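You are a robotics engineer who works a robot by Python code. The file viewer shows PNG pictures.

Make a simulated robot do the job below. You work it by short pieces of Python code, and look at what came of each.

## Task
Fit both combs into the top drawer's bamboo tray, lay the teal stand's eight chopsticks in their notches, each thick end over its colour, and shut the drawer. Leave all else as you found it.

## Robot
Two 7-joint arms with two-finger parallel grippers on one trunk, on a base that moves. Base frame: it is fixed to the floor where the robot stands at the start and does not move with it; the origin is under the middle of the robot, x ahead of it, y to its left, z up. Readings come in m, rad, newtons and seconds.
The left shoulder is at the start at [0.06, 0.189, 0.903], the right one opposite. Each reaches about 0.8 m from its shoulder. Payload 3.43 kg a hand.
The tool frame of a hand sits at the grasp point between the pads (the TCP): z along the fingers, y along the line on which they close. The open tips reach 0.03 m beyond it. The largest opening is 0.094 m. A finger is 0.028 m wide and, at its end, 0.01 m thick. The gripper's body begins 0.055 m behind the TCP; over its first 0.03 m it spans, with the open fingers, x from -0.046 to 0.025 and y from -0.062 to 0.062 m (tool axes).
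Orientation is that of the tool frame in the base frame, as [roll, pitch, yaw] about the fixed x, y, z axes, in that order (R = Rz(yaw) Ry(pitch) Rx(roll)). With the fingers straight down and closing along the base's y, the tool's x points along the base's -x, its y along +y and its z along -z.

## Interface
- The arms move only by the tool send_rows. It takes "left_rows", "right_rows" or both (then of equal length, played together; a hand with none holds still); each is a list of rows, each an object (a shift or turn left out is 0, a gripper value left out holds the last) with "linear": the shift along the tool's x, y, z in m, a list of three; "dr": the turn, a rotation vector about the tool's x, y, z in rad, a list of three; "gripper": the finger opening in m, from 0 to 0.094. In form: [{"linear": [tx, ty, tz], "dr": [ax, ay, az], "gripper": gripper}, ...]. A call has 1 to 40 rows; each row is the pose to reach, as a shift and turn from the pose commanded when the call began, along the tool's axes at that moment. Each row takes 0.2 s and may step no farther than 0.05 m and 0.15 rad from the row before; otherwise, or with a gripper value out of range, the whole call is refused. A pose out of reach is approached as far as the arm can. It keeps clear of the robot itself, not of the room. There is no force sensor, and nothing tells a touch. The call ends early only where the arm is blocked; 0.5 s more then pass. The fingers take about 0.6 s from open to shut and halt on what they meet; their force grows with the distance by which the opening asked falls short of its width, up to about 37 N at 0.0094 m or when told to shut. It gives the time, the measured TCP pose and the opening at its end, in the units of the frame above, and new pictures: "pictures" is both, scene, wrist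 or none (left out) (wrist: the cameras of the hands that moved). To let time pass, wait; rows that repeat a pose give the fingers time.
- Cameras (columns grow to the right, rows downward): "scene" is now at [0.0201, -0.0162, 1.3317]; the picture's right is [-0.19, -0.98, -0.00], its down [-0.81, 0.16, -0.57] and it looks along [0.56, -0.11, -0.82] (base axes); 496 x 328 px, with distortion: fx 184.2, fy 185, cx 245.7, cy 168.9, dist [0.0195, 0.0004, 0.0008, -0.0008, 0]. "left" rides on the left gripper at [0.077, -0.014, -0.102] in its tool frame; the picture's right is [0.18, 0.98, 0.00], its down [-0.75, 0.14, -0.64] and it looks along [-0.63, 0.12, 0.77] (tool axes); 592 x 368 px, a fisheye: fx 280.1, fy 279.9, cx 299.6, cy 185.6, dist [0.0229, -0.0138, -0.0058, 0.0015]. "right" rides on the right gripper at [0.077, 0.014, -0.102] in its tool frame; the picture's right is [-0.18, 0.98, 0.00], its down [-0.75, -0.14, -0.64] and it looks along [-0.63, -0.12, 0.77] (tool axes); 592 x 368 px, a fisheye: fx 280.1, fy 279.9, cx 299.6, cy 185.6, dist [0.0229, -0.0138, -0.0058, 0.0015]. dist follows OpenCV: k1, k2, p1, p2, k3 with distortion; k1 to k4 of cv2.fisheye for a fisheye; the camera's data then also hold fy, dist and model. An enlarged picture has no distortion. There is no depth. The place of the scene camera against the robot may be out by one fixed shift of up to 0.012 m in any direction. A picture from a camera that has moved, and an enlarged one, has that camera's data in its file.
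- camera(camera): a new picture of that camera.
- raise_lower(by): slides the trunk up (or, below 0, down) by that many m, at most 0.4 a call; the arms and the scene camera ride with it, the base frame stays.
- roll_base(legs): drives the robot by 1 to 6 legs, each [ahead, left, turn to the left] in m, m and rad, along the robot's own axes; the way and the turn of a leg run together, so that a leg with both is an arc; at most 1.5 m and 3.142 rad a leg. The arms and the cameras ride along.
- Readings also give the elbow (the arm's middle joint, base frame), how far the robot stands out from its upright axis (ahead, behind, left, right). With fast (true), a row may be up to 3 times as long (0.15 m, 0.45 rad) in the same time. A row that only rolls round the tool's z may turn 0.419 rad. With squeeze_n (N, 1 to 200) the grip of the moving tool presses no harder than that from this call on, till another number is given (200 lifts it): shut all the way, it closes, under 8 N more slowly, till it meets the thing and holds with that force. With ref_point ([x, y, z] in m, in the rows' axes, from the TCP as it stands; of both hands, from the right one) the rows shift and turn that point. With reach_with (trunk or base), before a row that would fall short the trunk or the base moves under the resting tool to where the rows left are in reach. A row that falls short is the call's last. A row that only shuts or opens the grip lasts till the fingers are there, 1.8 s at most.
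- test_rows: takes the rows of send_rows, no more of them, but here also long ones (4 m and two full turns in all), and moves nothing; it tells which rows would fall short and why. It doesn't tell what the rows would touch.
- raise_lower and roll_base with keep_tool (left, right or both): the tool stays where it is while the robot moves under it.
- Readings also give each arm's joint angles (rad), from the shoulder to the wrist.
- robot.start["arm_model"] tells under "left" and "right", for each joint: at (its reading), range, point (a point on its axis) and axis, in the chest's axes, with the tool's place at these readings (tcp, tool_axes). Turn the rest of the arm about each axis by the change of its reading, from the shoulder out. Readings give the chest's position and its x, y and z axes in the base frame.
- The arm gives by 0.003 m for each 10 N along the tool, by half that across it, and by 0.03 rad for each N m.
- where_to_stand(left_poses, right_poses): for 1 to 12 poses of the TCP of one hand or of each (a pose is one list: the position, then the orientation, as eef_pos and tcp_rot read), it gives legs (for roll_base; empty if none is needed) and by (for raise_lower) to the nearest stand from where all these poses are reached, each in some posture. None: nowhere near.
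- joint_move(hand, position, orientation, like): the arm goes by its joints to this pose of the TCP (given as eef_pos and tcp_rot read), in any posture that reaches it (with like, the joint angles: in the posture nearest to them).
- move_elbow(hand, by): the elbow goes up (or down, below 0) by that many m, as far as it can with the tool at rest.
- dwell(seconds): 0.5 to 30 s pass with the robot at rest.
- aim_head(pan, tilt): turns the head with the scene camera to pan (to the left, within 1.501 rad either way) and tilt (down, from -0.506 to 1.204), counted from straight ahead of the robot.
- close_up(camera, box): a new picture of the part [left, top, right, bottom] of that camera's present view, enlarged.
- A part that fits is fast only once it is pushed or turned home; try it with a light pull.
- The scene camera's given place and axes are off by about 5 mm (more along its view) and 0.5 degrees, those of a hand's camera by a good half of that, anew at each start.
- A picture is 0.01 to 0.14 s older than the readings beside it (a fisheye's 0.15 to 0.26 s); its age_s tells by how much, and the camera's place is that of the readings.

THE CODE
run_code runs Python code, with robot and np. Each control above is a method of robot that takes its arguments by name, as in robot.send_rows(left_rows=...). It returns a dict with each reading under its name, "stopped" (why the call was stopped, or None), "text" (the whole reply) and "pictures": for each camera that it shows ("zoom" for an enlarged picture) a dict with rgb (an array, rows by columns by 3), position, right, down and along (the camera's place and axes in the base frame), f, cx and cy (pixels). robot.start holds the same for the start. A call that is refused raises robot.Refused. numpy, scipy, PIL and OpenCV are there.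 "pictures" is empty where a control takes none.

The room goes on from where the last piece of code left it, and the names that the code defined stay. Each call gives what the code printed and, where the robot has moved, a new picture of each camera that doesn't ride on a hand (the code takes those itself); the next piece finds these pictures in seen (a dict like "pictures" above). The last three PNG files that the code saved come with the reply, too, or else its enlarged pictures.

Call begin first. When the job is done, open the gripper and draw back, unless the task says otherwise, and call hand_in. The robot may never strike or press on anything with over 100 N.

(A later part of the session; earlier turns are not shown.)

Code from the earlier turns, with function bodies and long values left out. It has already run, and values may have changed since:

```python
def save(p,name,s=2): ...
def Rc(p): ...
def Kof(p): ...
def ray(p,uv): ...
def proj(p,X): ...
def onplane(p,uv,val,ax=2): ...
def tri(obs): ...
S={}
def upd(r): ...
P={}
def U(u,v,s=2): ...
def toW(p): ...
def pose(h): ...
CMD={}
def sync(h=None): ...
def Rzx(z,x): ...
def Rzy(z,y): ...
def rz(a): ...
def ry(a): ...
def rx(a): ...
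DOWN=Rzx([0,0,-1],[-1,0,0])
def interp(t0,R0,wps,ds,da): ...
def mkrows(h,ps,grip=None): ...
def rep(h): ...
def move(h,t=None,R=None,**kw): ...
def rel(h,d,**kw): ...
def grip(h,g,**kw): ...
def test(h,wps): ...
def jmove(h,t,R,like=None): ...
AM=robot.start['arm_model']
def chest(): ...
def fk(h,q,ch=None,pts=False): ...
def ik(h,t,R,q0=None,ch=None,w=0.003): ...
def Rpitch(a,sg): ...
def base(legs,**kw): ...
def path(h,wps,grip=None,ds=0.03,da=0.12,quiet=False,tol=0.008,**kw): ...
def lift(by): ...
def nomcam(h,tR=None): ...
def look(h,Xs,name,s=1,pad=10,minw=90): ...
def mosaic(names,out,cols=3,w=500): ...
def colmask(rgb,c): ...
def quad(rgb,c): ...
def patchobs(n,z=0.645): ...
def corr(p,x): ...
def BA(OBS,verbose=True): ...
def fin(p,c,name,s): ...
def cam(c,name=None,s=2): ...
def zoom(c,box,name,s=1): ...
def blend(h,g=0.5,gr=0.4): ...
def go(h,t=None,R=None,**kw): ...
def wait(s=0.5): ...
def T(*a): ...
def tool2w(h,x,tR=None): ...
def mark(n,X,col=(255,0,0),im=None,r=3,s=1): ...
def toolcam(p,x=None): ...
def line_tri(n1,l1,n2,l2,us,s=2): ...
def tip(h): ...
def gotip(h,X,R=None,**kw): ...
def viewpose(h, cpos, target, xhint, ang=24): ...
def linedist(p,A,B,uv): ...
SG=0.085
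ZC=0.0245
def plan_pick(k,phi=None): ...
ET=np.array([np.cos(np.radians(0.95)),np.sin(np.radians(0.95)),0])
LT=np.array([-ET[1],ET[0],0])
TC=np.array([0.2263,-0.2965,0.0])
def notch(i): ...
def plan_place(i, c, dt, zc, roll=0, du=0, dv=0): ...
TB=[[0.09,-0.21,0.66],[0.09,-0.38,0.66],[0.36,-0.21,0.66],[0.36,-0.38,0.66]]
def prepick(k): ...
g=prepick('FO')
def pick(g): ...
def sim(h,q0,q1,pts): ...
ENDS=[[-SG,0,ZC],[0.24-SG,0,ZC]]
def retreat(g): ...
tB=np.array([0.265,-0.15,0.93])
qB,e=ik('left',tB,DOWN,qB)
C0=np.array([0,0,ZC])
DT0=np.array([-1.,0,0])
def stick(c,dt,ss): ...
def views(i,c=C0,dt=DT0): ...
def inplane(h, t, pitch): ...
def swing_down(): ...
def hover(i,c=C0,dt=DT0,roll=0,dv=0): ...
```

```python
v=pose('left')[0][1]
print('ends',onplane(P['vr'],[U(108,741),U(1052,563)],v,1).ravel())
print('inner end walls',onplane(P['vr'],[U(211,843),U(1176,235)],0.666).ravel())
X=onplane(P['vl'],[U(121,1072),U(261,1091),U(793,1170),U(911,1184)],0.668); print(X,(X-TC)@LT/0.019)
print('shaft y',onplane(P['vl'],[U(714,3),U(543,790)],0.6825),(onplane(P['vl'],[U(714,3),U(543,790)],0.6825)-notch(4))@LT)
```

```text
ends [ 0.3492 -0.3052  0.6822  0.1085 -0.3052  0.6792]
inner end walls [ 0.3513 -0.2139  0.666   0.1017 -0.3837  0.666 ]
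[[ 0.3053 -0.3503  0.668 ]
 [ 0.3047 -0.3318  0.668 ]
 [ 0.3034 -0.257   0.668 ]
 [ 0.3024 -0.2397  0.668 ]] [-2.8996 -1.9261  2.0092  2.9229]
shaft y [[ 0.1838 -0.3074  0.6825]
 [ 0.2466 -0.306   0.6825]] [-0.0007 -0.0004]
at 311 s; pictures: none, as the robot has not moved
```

```python
def release(du=-0.002,dv=0.001,dz=0.016):
    move('left',CMD['left'][0]+du*ET+dv*LT+[0,0,-dz/2],ds=0.005,quiet=True)
    rel('left',[0,0,-dz/2],ds=0.003); wait()
    look('right',TB,'r1',0)
    grip('left',0.0105); wait(0.6)
    look('right',TB,'r2',0)
    rel('left',[0,0,0.02],ds=0.006,quiet=True); rel('left',[0,0,0.05],ds=0.02,quiet=True,grip=0.017); blend('left')
    go('left',[0.22,-0.29,0.85],DOWN,quiet=True,grip=0.094); grip('left',0.094); wait()
    look('left',TB,'r3',0); look('right',TB,'r4',0)
    mosaic(['r1','r2','r3','r4'],'m.png',2,700)
release()
```

```text
left t=[ 0.2601 -0.3052  0.6916] err=[ 0.6 -0.8  0.4]mm rot=[-0.   0.1  0.2] g=0.0053 q=[-0.778, 1.19, 0.349, 1.138, -0.01, 0.459, 0.808] chest=[-0.1276 -0.1726  1.0951]
left grip 0.0107 None
left grip 0.0937 None
at 319 s; pictures: scene, m.png
```

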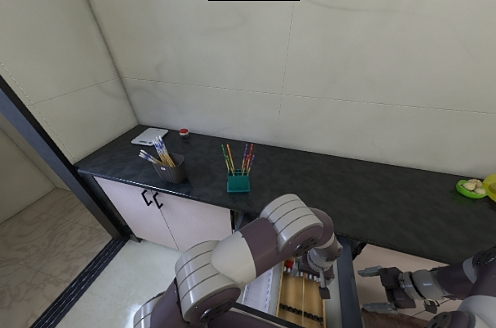

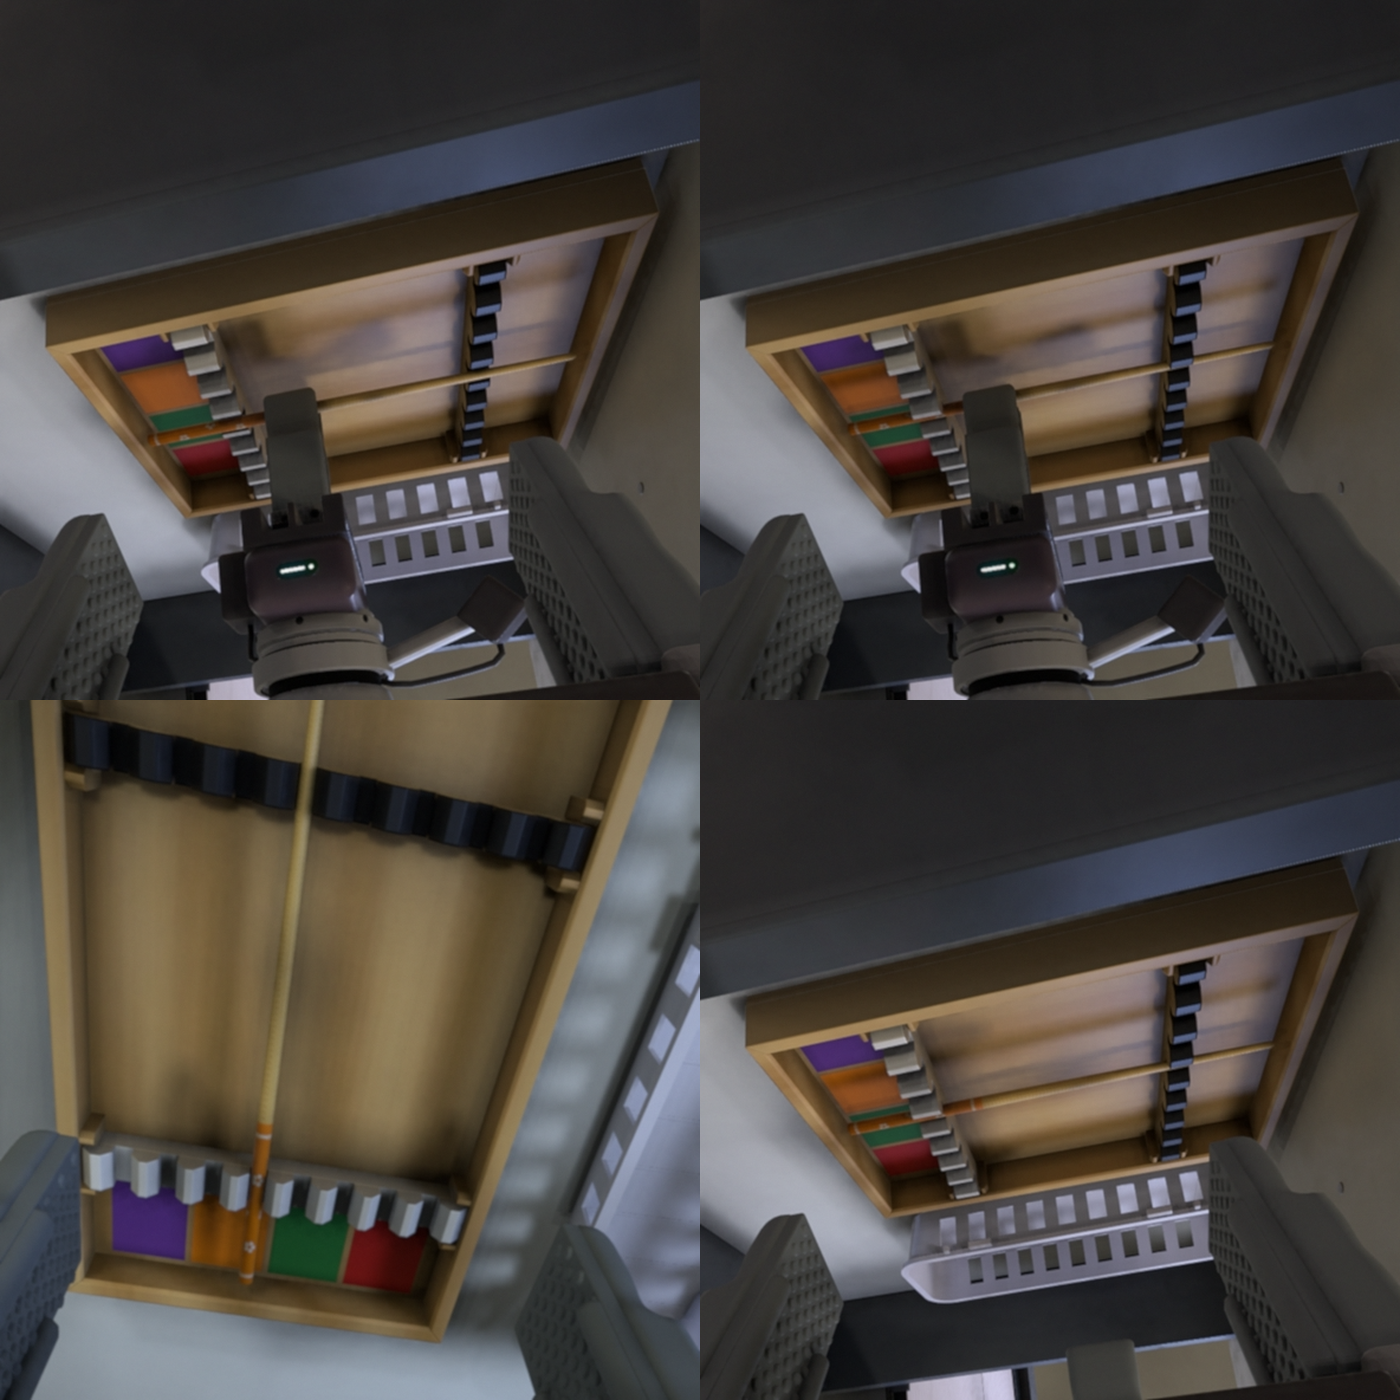

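```python
s_=700/592
def M(n,u,v): return (n,u%700,v%700,s_)
print(line_tri('r3',[(316,5),(266,420)],'r4',[(570,347),(290,402)],[0.157,0.297],s=s_))
def swing_up():
    wps=[]
    for s in np.linspace(1,0,7):
        t=np.array([0.335,0.02,1.09])*(1-s)+np.array([0.27,-0.12,0.94])*s
        wps.append((t,inplane('left',t,20+70*s)))
    path('left',wps,ds=0.04,da=0.14,grip=0.017); blend('left')
swing_up(); g=prepick('FG')
```

```text
[[ 0.157  -0.3063  0.6587]
 [ 0.297  -0.3025  0.6578]]
left t=[0.3368 0.0189 1.0899] err=[ 1.8 -1.1 -0.1]mm rot=[-0.1  0.  -0.3] g=0.0182 q=[-0.002, -0.262, 0.663, 2.238, 0.002, -0.719, 0.002] chest=[-0.1285 -0.1717  1.0939]
left t=[0.4239 0.0726 0.9857] err=[ 1.1  0.2 -0.1]mm rot=[0.1 0.3 0.1] g=0.0167 q=[-0.058, 0.463, 1.025, 1.517, 0.407, -1.613, 0.105] chest=[-0.1283 -0.1717  1.0939]
left t=[0.465  0.0889 0.9945] err=[0.7 1.  0.9]mm rot=[0.1 0.3 0. ] g=0.0167 q=[0.0, 0.529, 0.942, 1.412, 0.351, -1.497, 0.072] chest=[-0.1267 -0.1711  1.0947]
at 327 s; pictures: scene, pp.png
```

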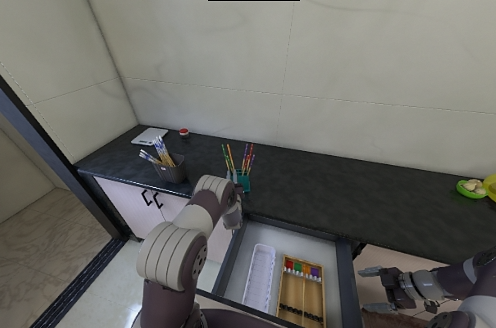

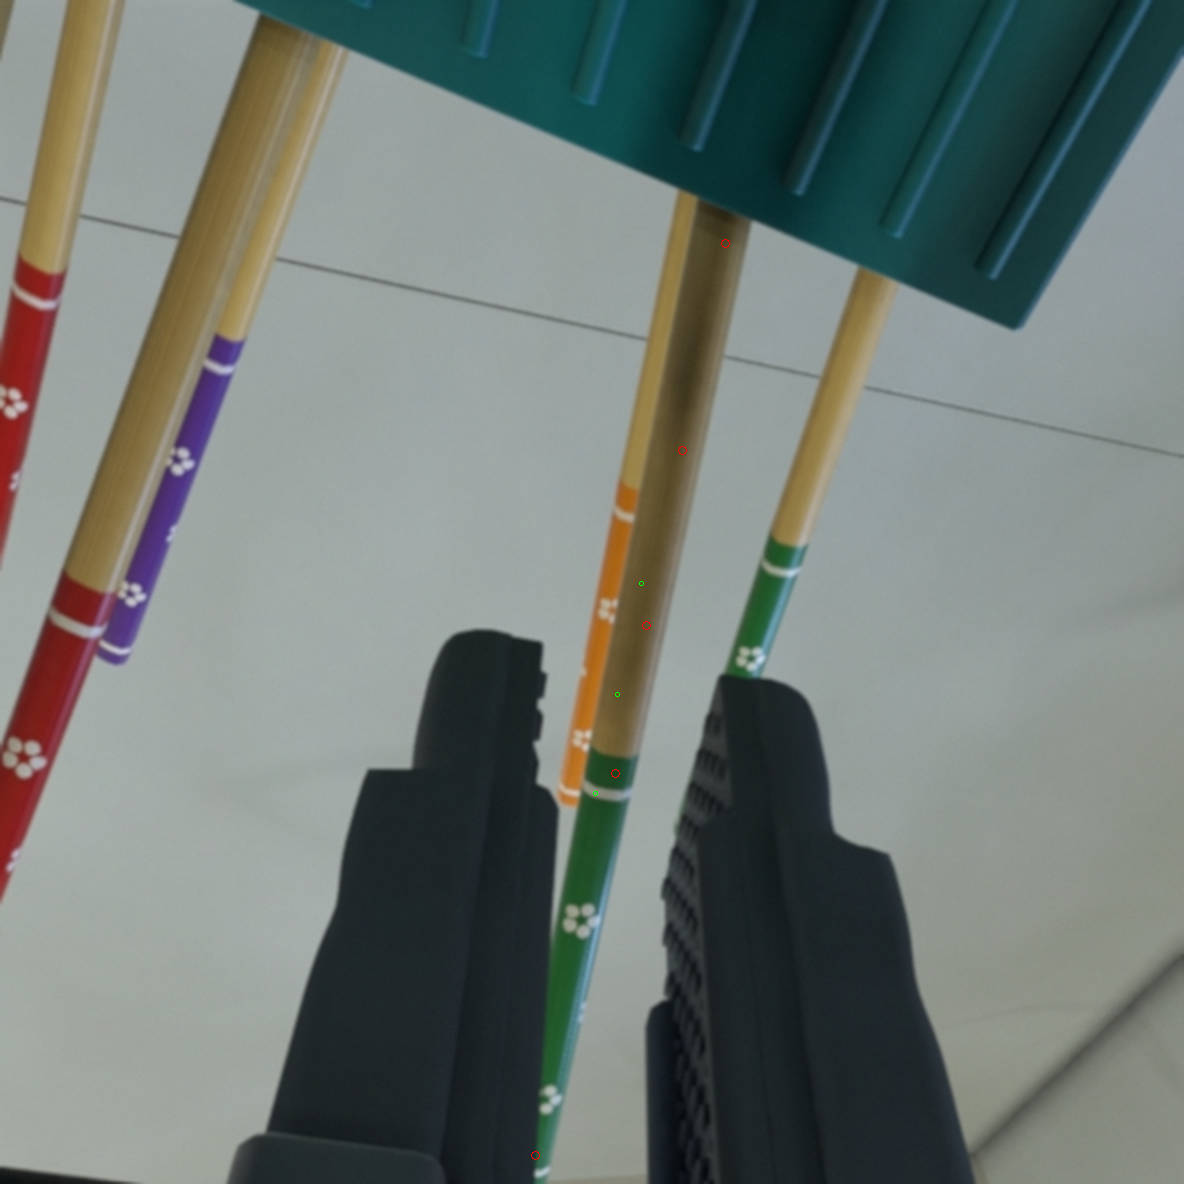

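```python
C0=np.array([-0.002,0,ZC])
pick(g)
if not 0.004<S['left_gripper_width']<0.008: raise RuntimeError('no hold')
retreat(g); swing_down(); hover(2,C0,dv=0.001)
mosaic(['pg','pf'],'m.png',2,500)
```

```text
left t=[0.4919 0.0975 0.9975] err=[-0.  -0.7 -1.2]mm rot=[-0.2 -0.2 -0. ] g=0.0167 q=[0.021, 0.588, 0.888, 1.33, 0.333, -1.433, 0.059] chest=[-0.1267 -0.1711  1.0947]
left grip 0.0053 None
left t=[0.4637 0.1078 1.1203] err=[-1.2 -2.1  0.1]mm rot=[ 0. -0. -0.] g=0.0054 q=[0.054, 0.18, 0.838, 1.614, 0.312, -1.257, 0.01] chest=[-0.1272 -0.1712  1.0947]
left t=[0.3292 0.0305 1.101 ] err=[-0.8  0.5  1. ]mm rot=[ 0.  -0.2  0.1] g=0.0054 q=[0.01, -0.33, 0.681, 2.248, 0.056, -0.696, -0.03] chest=[-0.128  -0.1707  1.095 ]
left t=[ 0.2703 -0.1188  0.9394] err=[ 0.3  1.2 -0.6]mm rot=[ 0.2  0.1 -0.1] g=0.0054 q=[-0.389, 0.298, 0.424, 1.787, -0.002, 0.632, -0.002] chest=[-0.1285 -0.1713  1.0948]
left t=[ 0.2583 -0.2682  0.7086] err=[-0.3 -1.7  1.6]mm rot=[-0.1  0.2  0.3] g=0.0054 q=[-0.719, 1.037, 0.471, 1.241, -0.007, 0.386, 0.742] chest=[-0.1281 -0.1719  1.094 ]
at 344 s; pictures: scene, vr.png, vl.png, m.png
```

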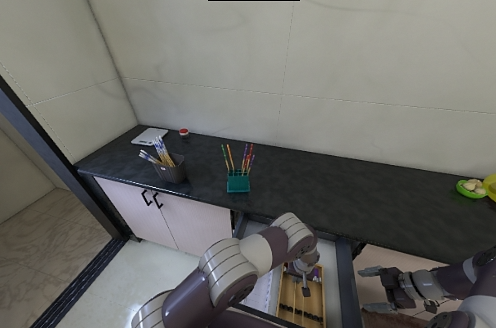

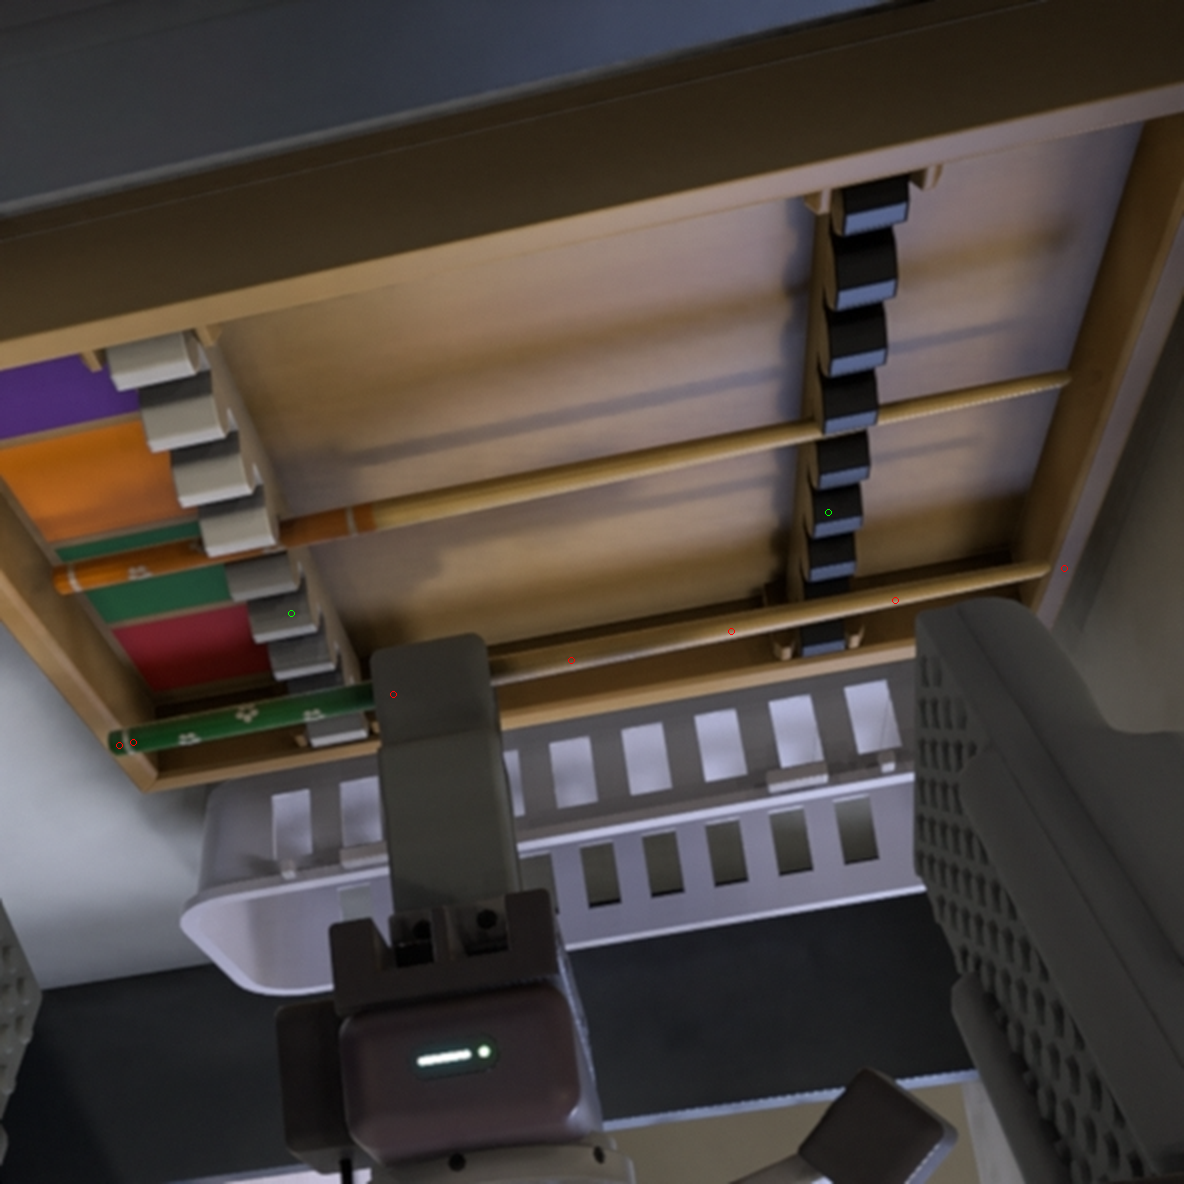

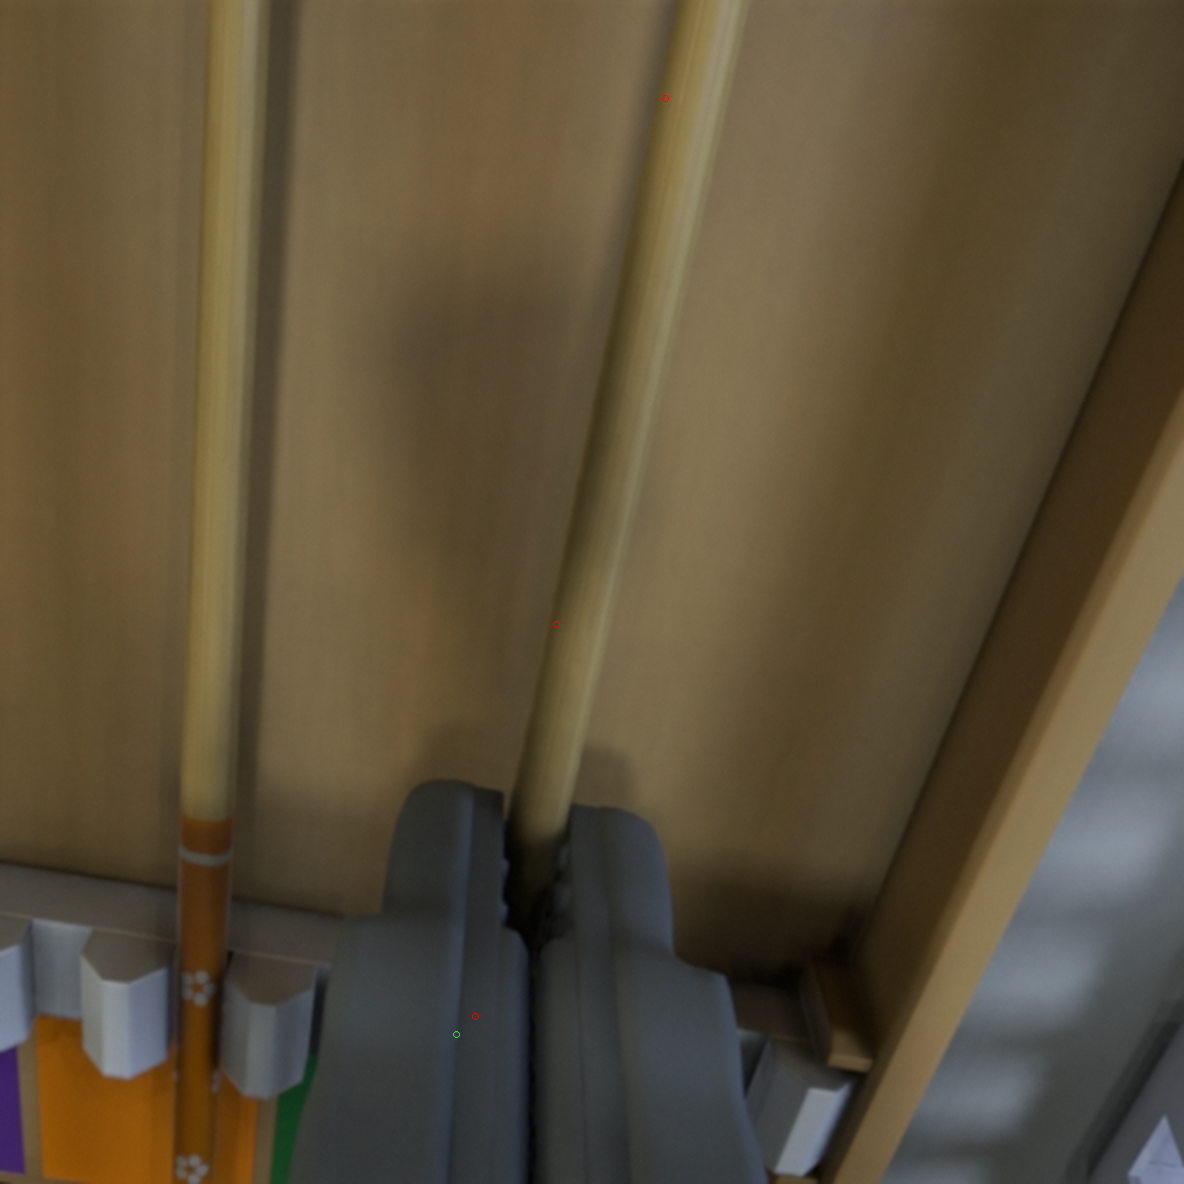

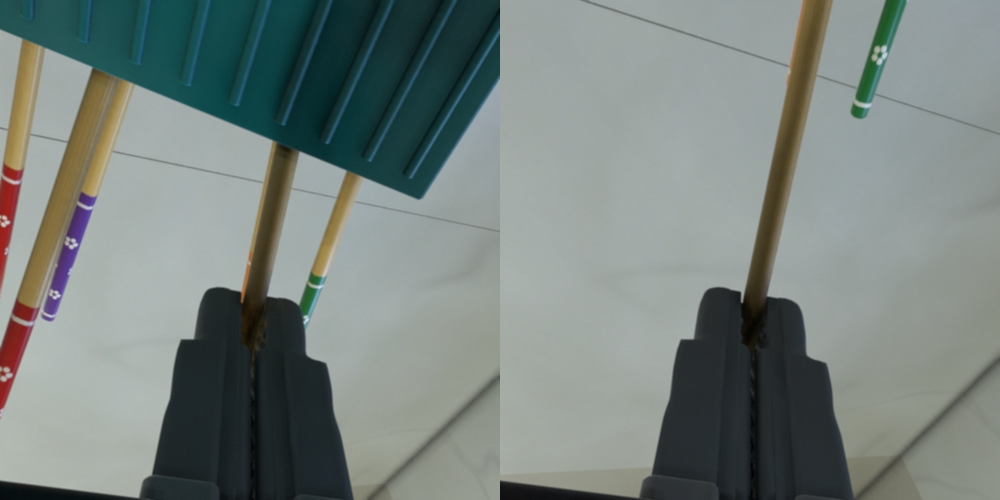

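```python
def offs(i,ends,ref=None,shaft=[(714,3),(543,790)],zs=0.6825):
    v=notch(i)[1]+0.001
    E=onplane(P['vr'],[U(*e) for e in ends],v,1); du=-((E.mean(0)-TC)@ET); print('ends',E.ravel(),'du',round(du,4))
    sh=(onplane(P['vl'],[U(*e) for e in shaft],zs)-notch(i))@LT; print('shaft',sh)
    dv=-sh.mean()
    if ref:
        j,pts=ref; rf=(onplane(P['vl'],[U(*e) for e in pts],0.658)-notch(j))@LT; print('ref',rf); dv+=rf.mean()
    print('dv',round(dv,4)); return du,dv
du,dv=offs(2,[(110,743),(1049,569)],(4,[(234,3),(205,858)]))
release(np.clip(du,-.004,.004),np.clip(dv,-.003,.003))
swing_up(); g=prepick('FR')
```

```text
ends [ 0.3475 -0.267   0.684   0.1072 -0.267   0.6801] du -0.0015
shaft [0.001  0.0014]
ref [0.0007 0.0018]
dv 0.0
left t=[ 0.2571 -0.2674  0.6921] err=[ 0.2 -0.   0.3]mm rot=[-0.1  0.1  0.2] g=0.0054 q=[-0.723, 1.084, 0.471, 1.208, -0.007, 0.37, 0.747] chest=[-0.1281 -0.1719  1.094 ]
left grip 0.0118 None
left grip 0.0938 None
left t=[0.3366 0.0227 1.0878] err=[ 1.6  2.7 -2.2]mm rot=[-0.1 -0.1 -0.1] g=0.0183 q=[0.012, -0.307, 0.735, 2.197, -0.021, -0.707, 0.014] chest=[-0.1292 -0.1707  1.0947]
left t=[0.4408 0.0224 0.9859] err=[ 0.7 -2.2  0.1]mm rot=[-0.1  0.  -0.1] g=0.017 q=[-0.176, 0.476, 1.04, 1.426, 0.466, -1.569, -0.258] chest=[-0.1286 -0.1713  1.0947]
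left t=[0.4819 0.0377 0.9936] err=[-0.6  0.  -0. ]mm rot=[-0.1  0.  -0.1] g=0.017 q=[-0.115, 0.548, 0.956, 1.323, 0.408, -1.459, -0.293] chest=[-0.1284 -0.1713  1.0947]
at 362 s; pictures: scene, m.png, pp.png
```

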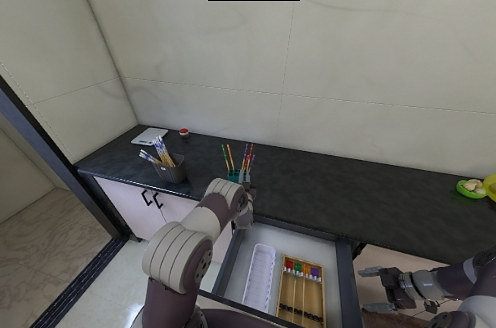

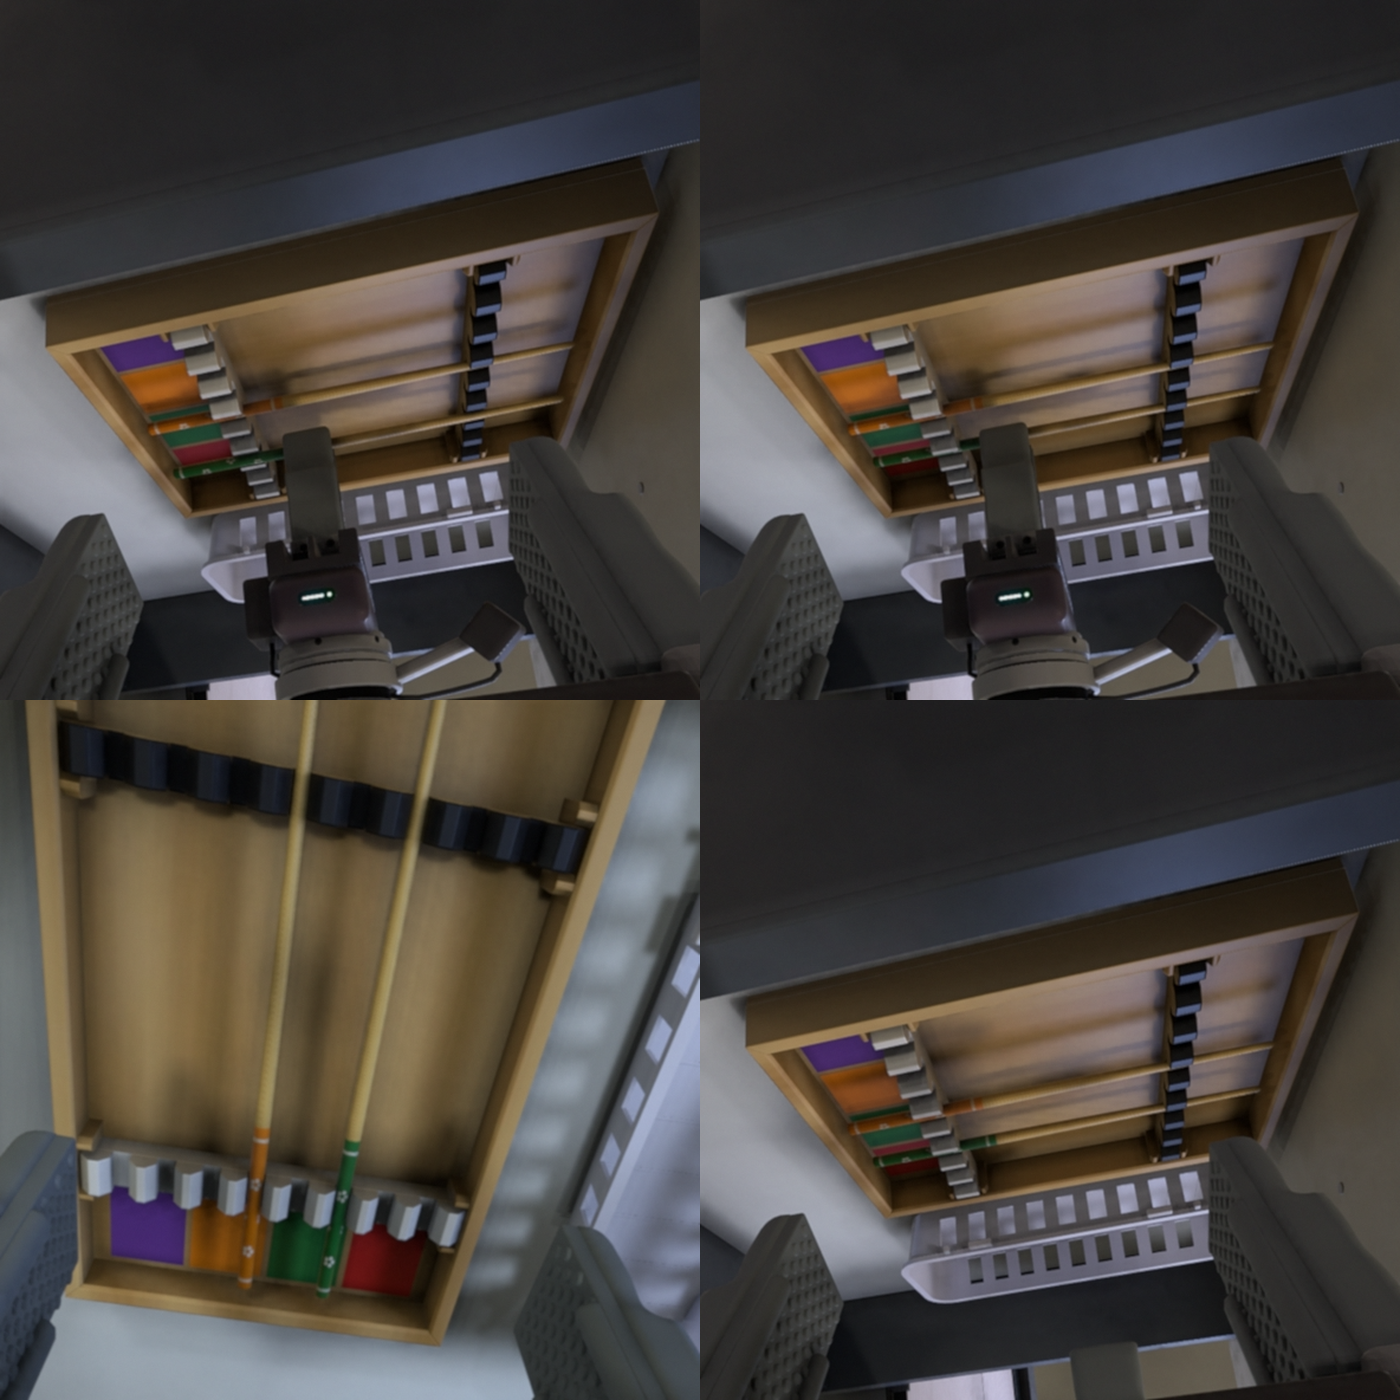

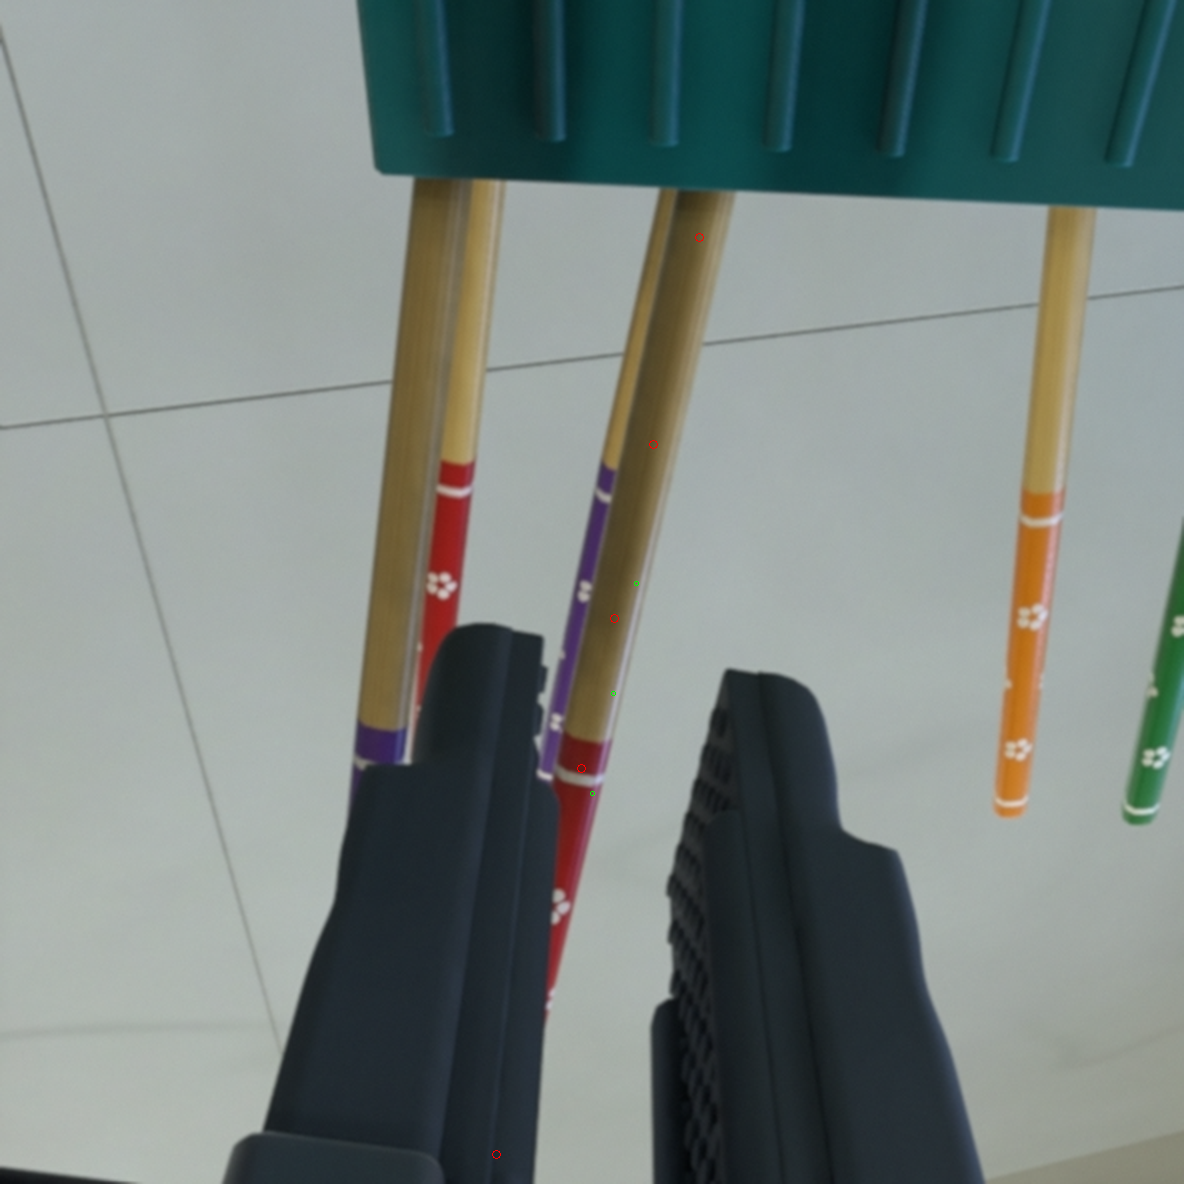

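```python
C0=np.array([-0.003,0,ZC])
def fetch(g,i,roll=0,dv=0.001):
    pick(g)
    if not 0.004<S['left_gripper_width']<0.008: raise RuntimeError('no hold')
    retreat(g); swing_down(); hover(i,C0,roll=roll,dv=dv)
fetch(g,0,roll=15,dv=0.0005)
```

```text
left t=[0.51   0.0468 0.998 ] err=[-0.7  0.5 -0.9]mm rot=[ 0.  -0.1  0. ] g=0.017 q=[-0.082, 0.609, 0.897, 1.244, 0.38, -1.384, -0.312] chest=[-0.1283 -0.1713  1.0947]
left grip 0.0051 None
left t=[0.4969 0.0179 1.1225] err=[ 0.4 -1.9  2.3]mm rot=[ 0.2  0.2 -0.1] g=0.0051 q=[-0.157, 0.257, 0.829, 1.463, 0.48, -1.211, -0.438] chest=[-0.1287 -0.1714  1.0947]
left t=[0.3297 0.0313 1.1   ] err=[-0.3  1.3  0. ]mm rot=[ 0.1  0.1 -0. ] g=0.0051 q=[0.016, -0.33, 0.684, 2.248, 0.047, -0.693, -0.026] chest=[-0.1291 -0.1713  1.0947]
left t=[ 0.269  -0.1198  0.9388] err=[-1.   0.2 -1.2]mm rot=[ 0.  -0.1 -0.3] g=0.0051 q=[-0.391, 0.295, 0.415, 1.801, 0.003, 0.621, -0.005] chest=[-0.1286 -0.1719  1.0947]
left t=[ 0.2593 -0.2355  0.7057] err=[ 2.2 -0.2 -0.4]mm rot=[-0.2  0.1 -0. ] g=0.0051 q=[-0.754, 1.105, 0.438, 1.164, -0.325, 0.635, 1.052] chest=[-0.127  -0.1705  1.0945]
at 379 s; pictures: scene, vr.png, vl.png
```

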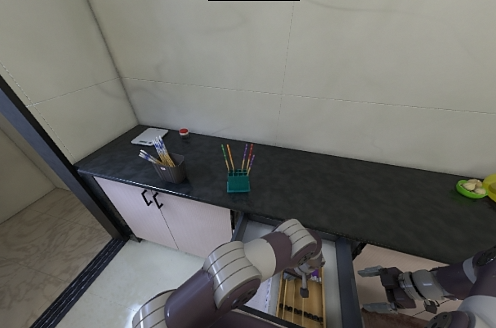

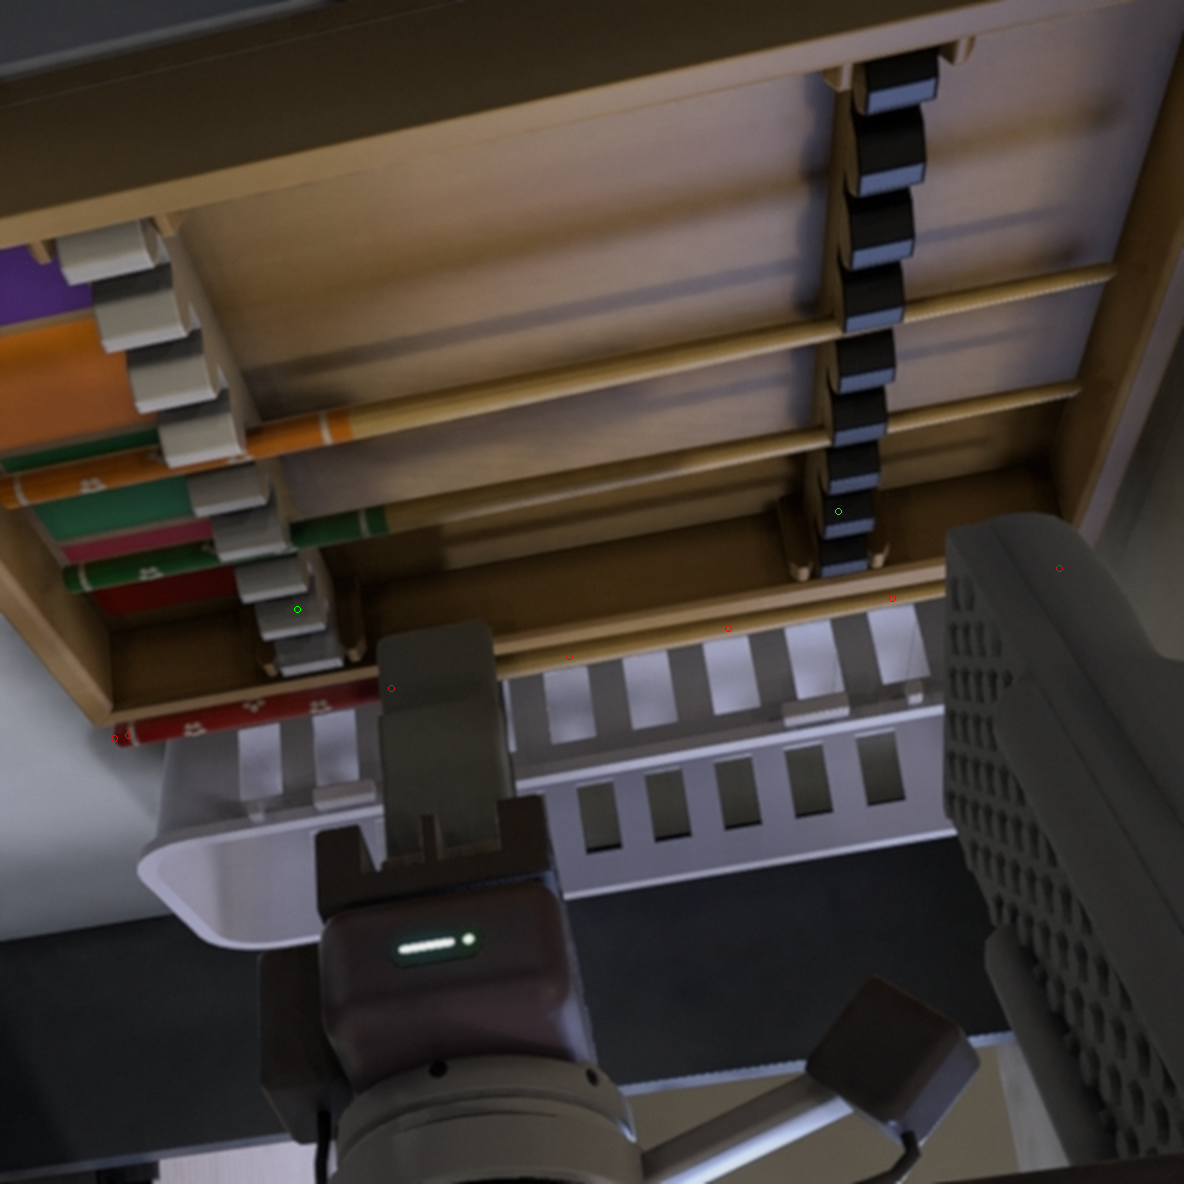

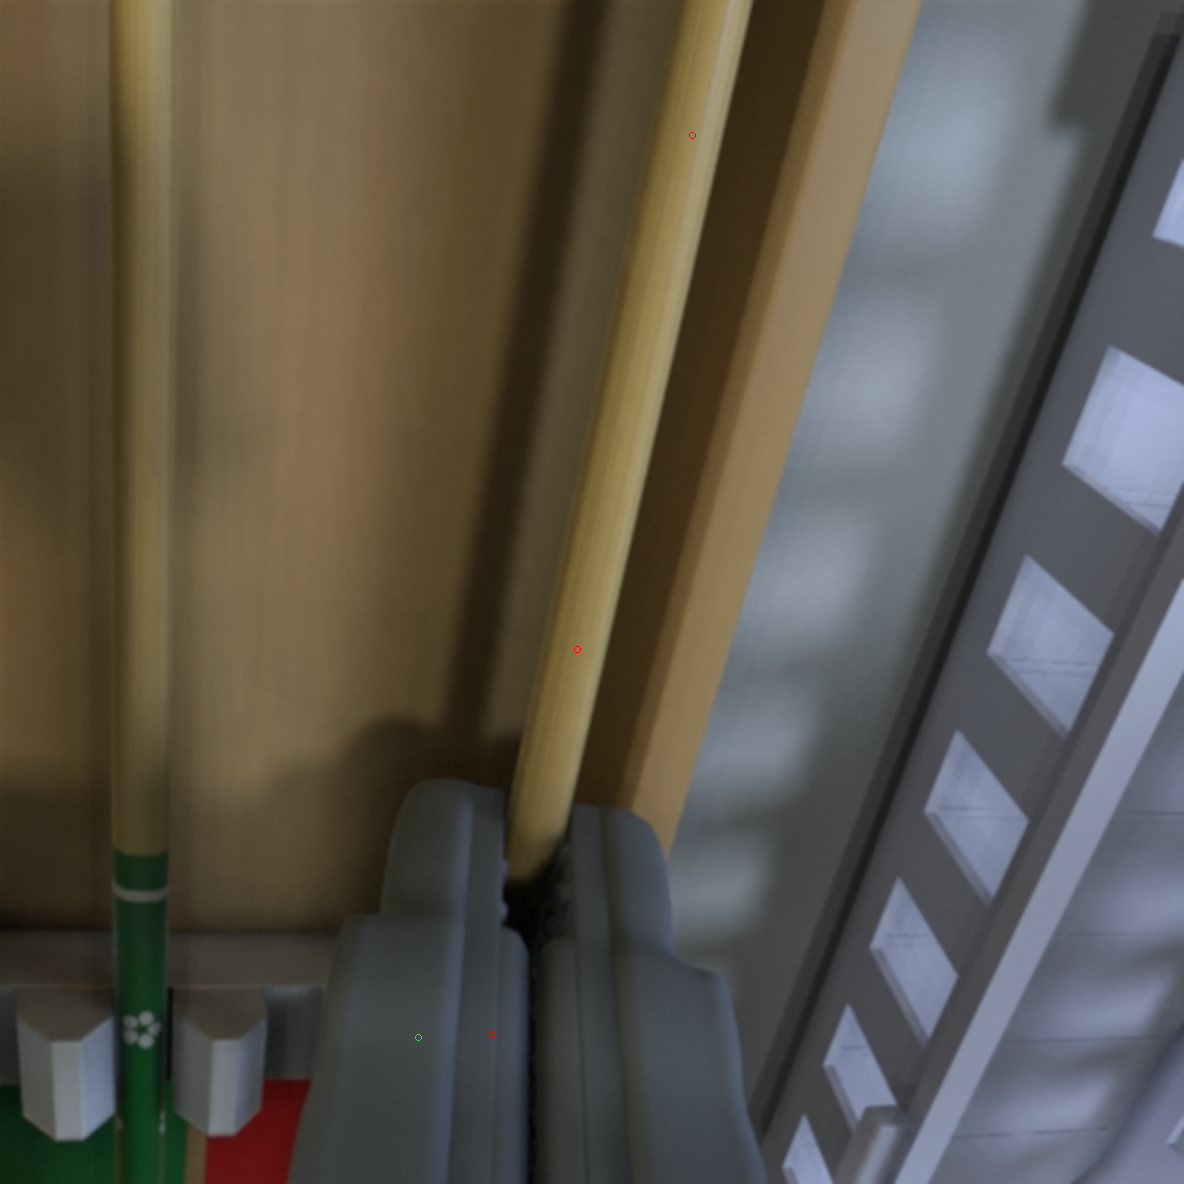

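```python
def offs(i,thick,ref=None,shaft=[(716,3),(543,790)],zs=0.6825):
    v=notch(i)[1]+0.001
    E=onplane(P['vr'],U(*thick),v,1); du=0.1203-((E-TC)@ET); print('end',E,'du',round(du,4))
    sh=(onplane(P['vl'],[U(*e) for e in shaft],zs)-notch(i))@LT; print('shaft',sh)
    dv=-sh.mean()
    if ref:
        j,pts=ref; rf=(onplane(P['vl'],[U(*e) for e in pts],0.658)-notch(j))@LT; print('ref',rf); dv+=rf.mean()
    print('dv',round(dv,4)); return np.clip(du,-.004,.004),np.clip(dv,-.003,.003)
du,dv=offs(0,(114,737),(2,[(141,3),(141,892)]))
release(du,dv-0.0005,dz=0.014)
swing_up(); g=prepick('FP')
```

```text
end [ 0.347 -0.229  0.683] du -0.0015
shaft [-0.0006 -0.0004]
ref [-0.0007  0.0001]
dv 0.0002
left t=[ 0.2572 -0.2351  0.6912] err=[ 0.5  0.7 -0.7]mm rot=[-0.  0.  0.] g=0.0051 q=[-0.756, 1.148, 0.436, 1.133, -0.33, 0.625, 1.061] chest=[-0.127  -0.1705  1.0945]
left grip 0.0129 None
left grip 0.0941 None
left t=[0.3335 0.0187 1.0923] err=[-1.5 -1.3  2.3]mm rot=[ 0.  -0.3 -0.4] g=0.0221 q=[0.005, -0.326, 0.733, 2.203, -0.012, -0.695, 0.007] chest=[-0.1288 -0.1713  1.0949]
left t=[0.4495 0.0012 0.9848] err=[1.3 0.5 0.5]mm rot=[ 0.2 -0.1  0.2] g=0.017 q=[-0.234, 0.524, 1.014, 1.377, 0.524, -1.562, -0.29] chest=[-0.1272 -0.1717  1.0944]
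left t=[0.4919 0.0132 0.9916] err=[ 1.4 -0.5 -0.9]mm rot=[ 0.  -0.1  0.1] g=0.017 q=[-0.175, 0.599, 0.929, 1.272, 0.468, -1.452, -0.33] chest=[-0.1275 -0.1715  1.0944]
at 394 s; pictures: scene, m.png, pp.png
```

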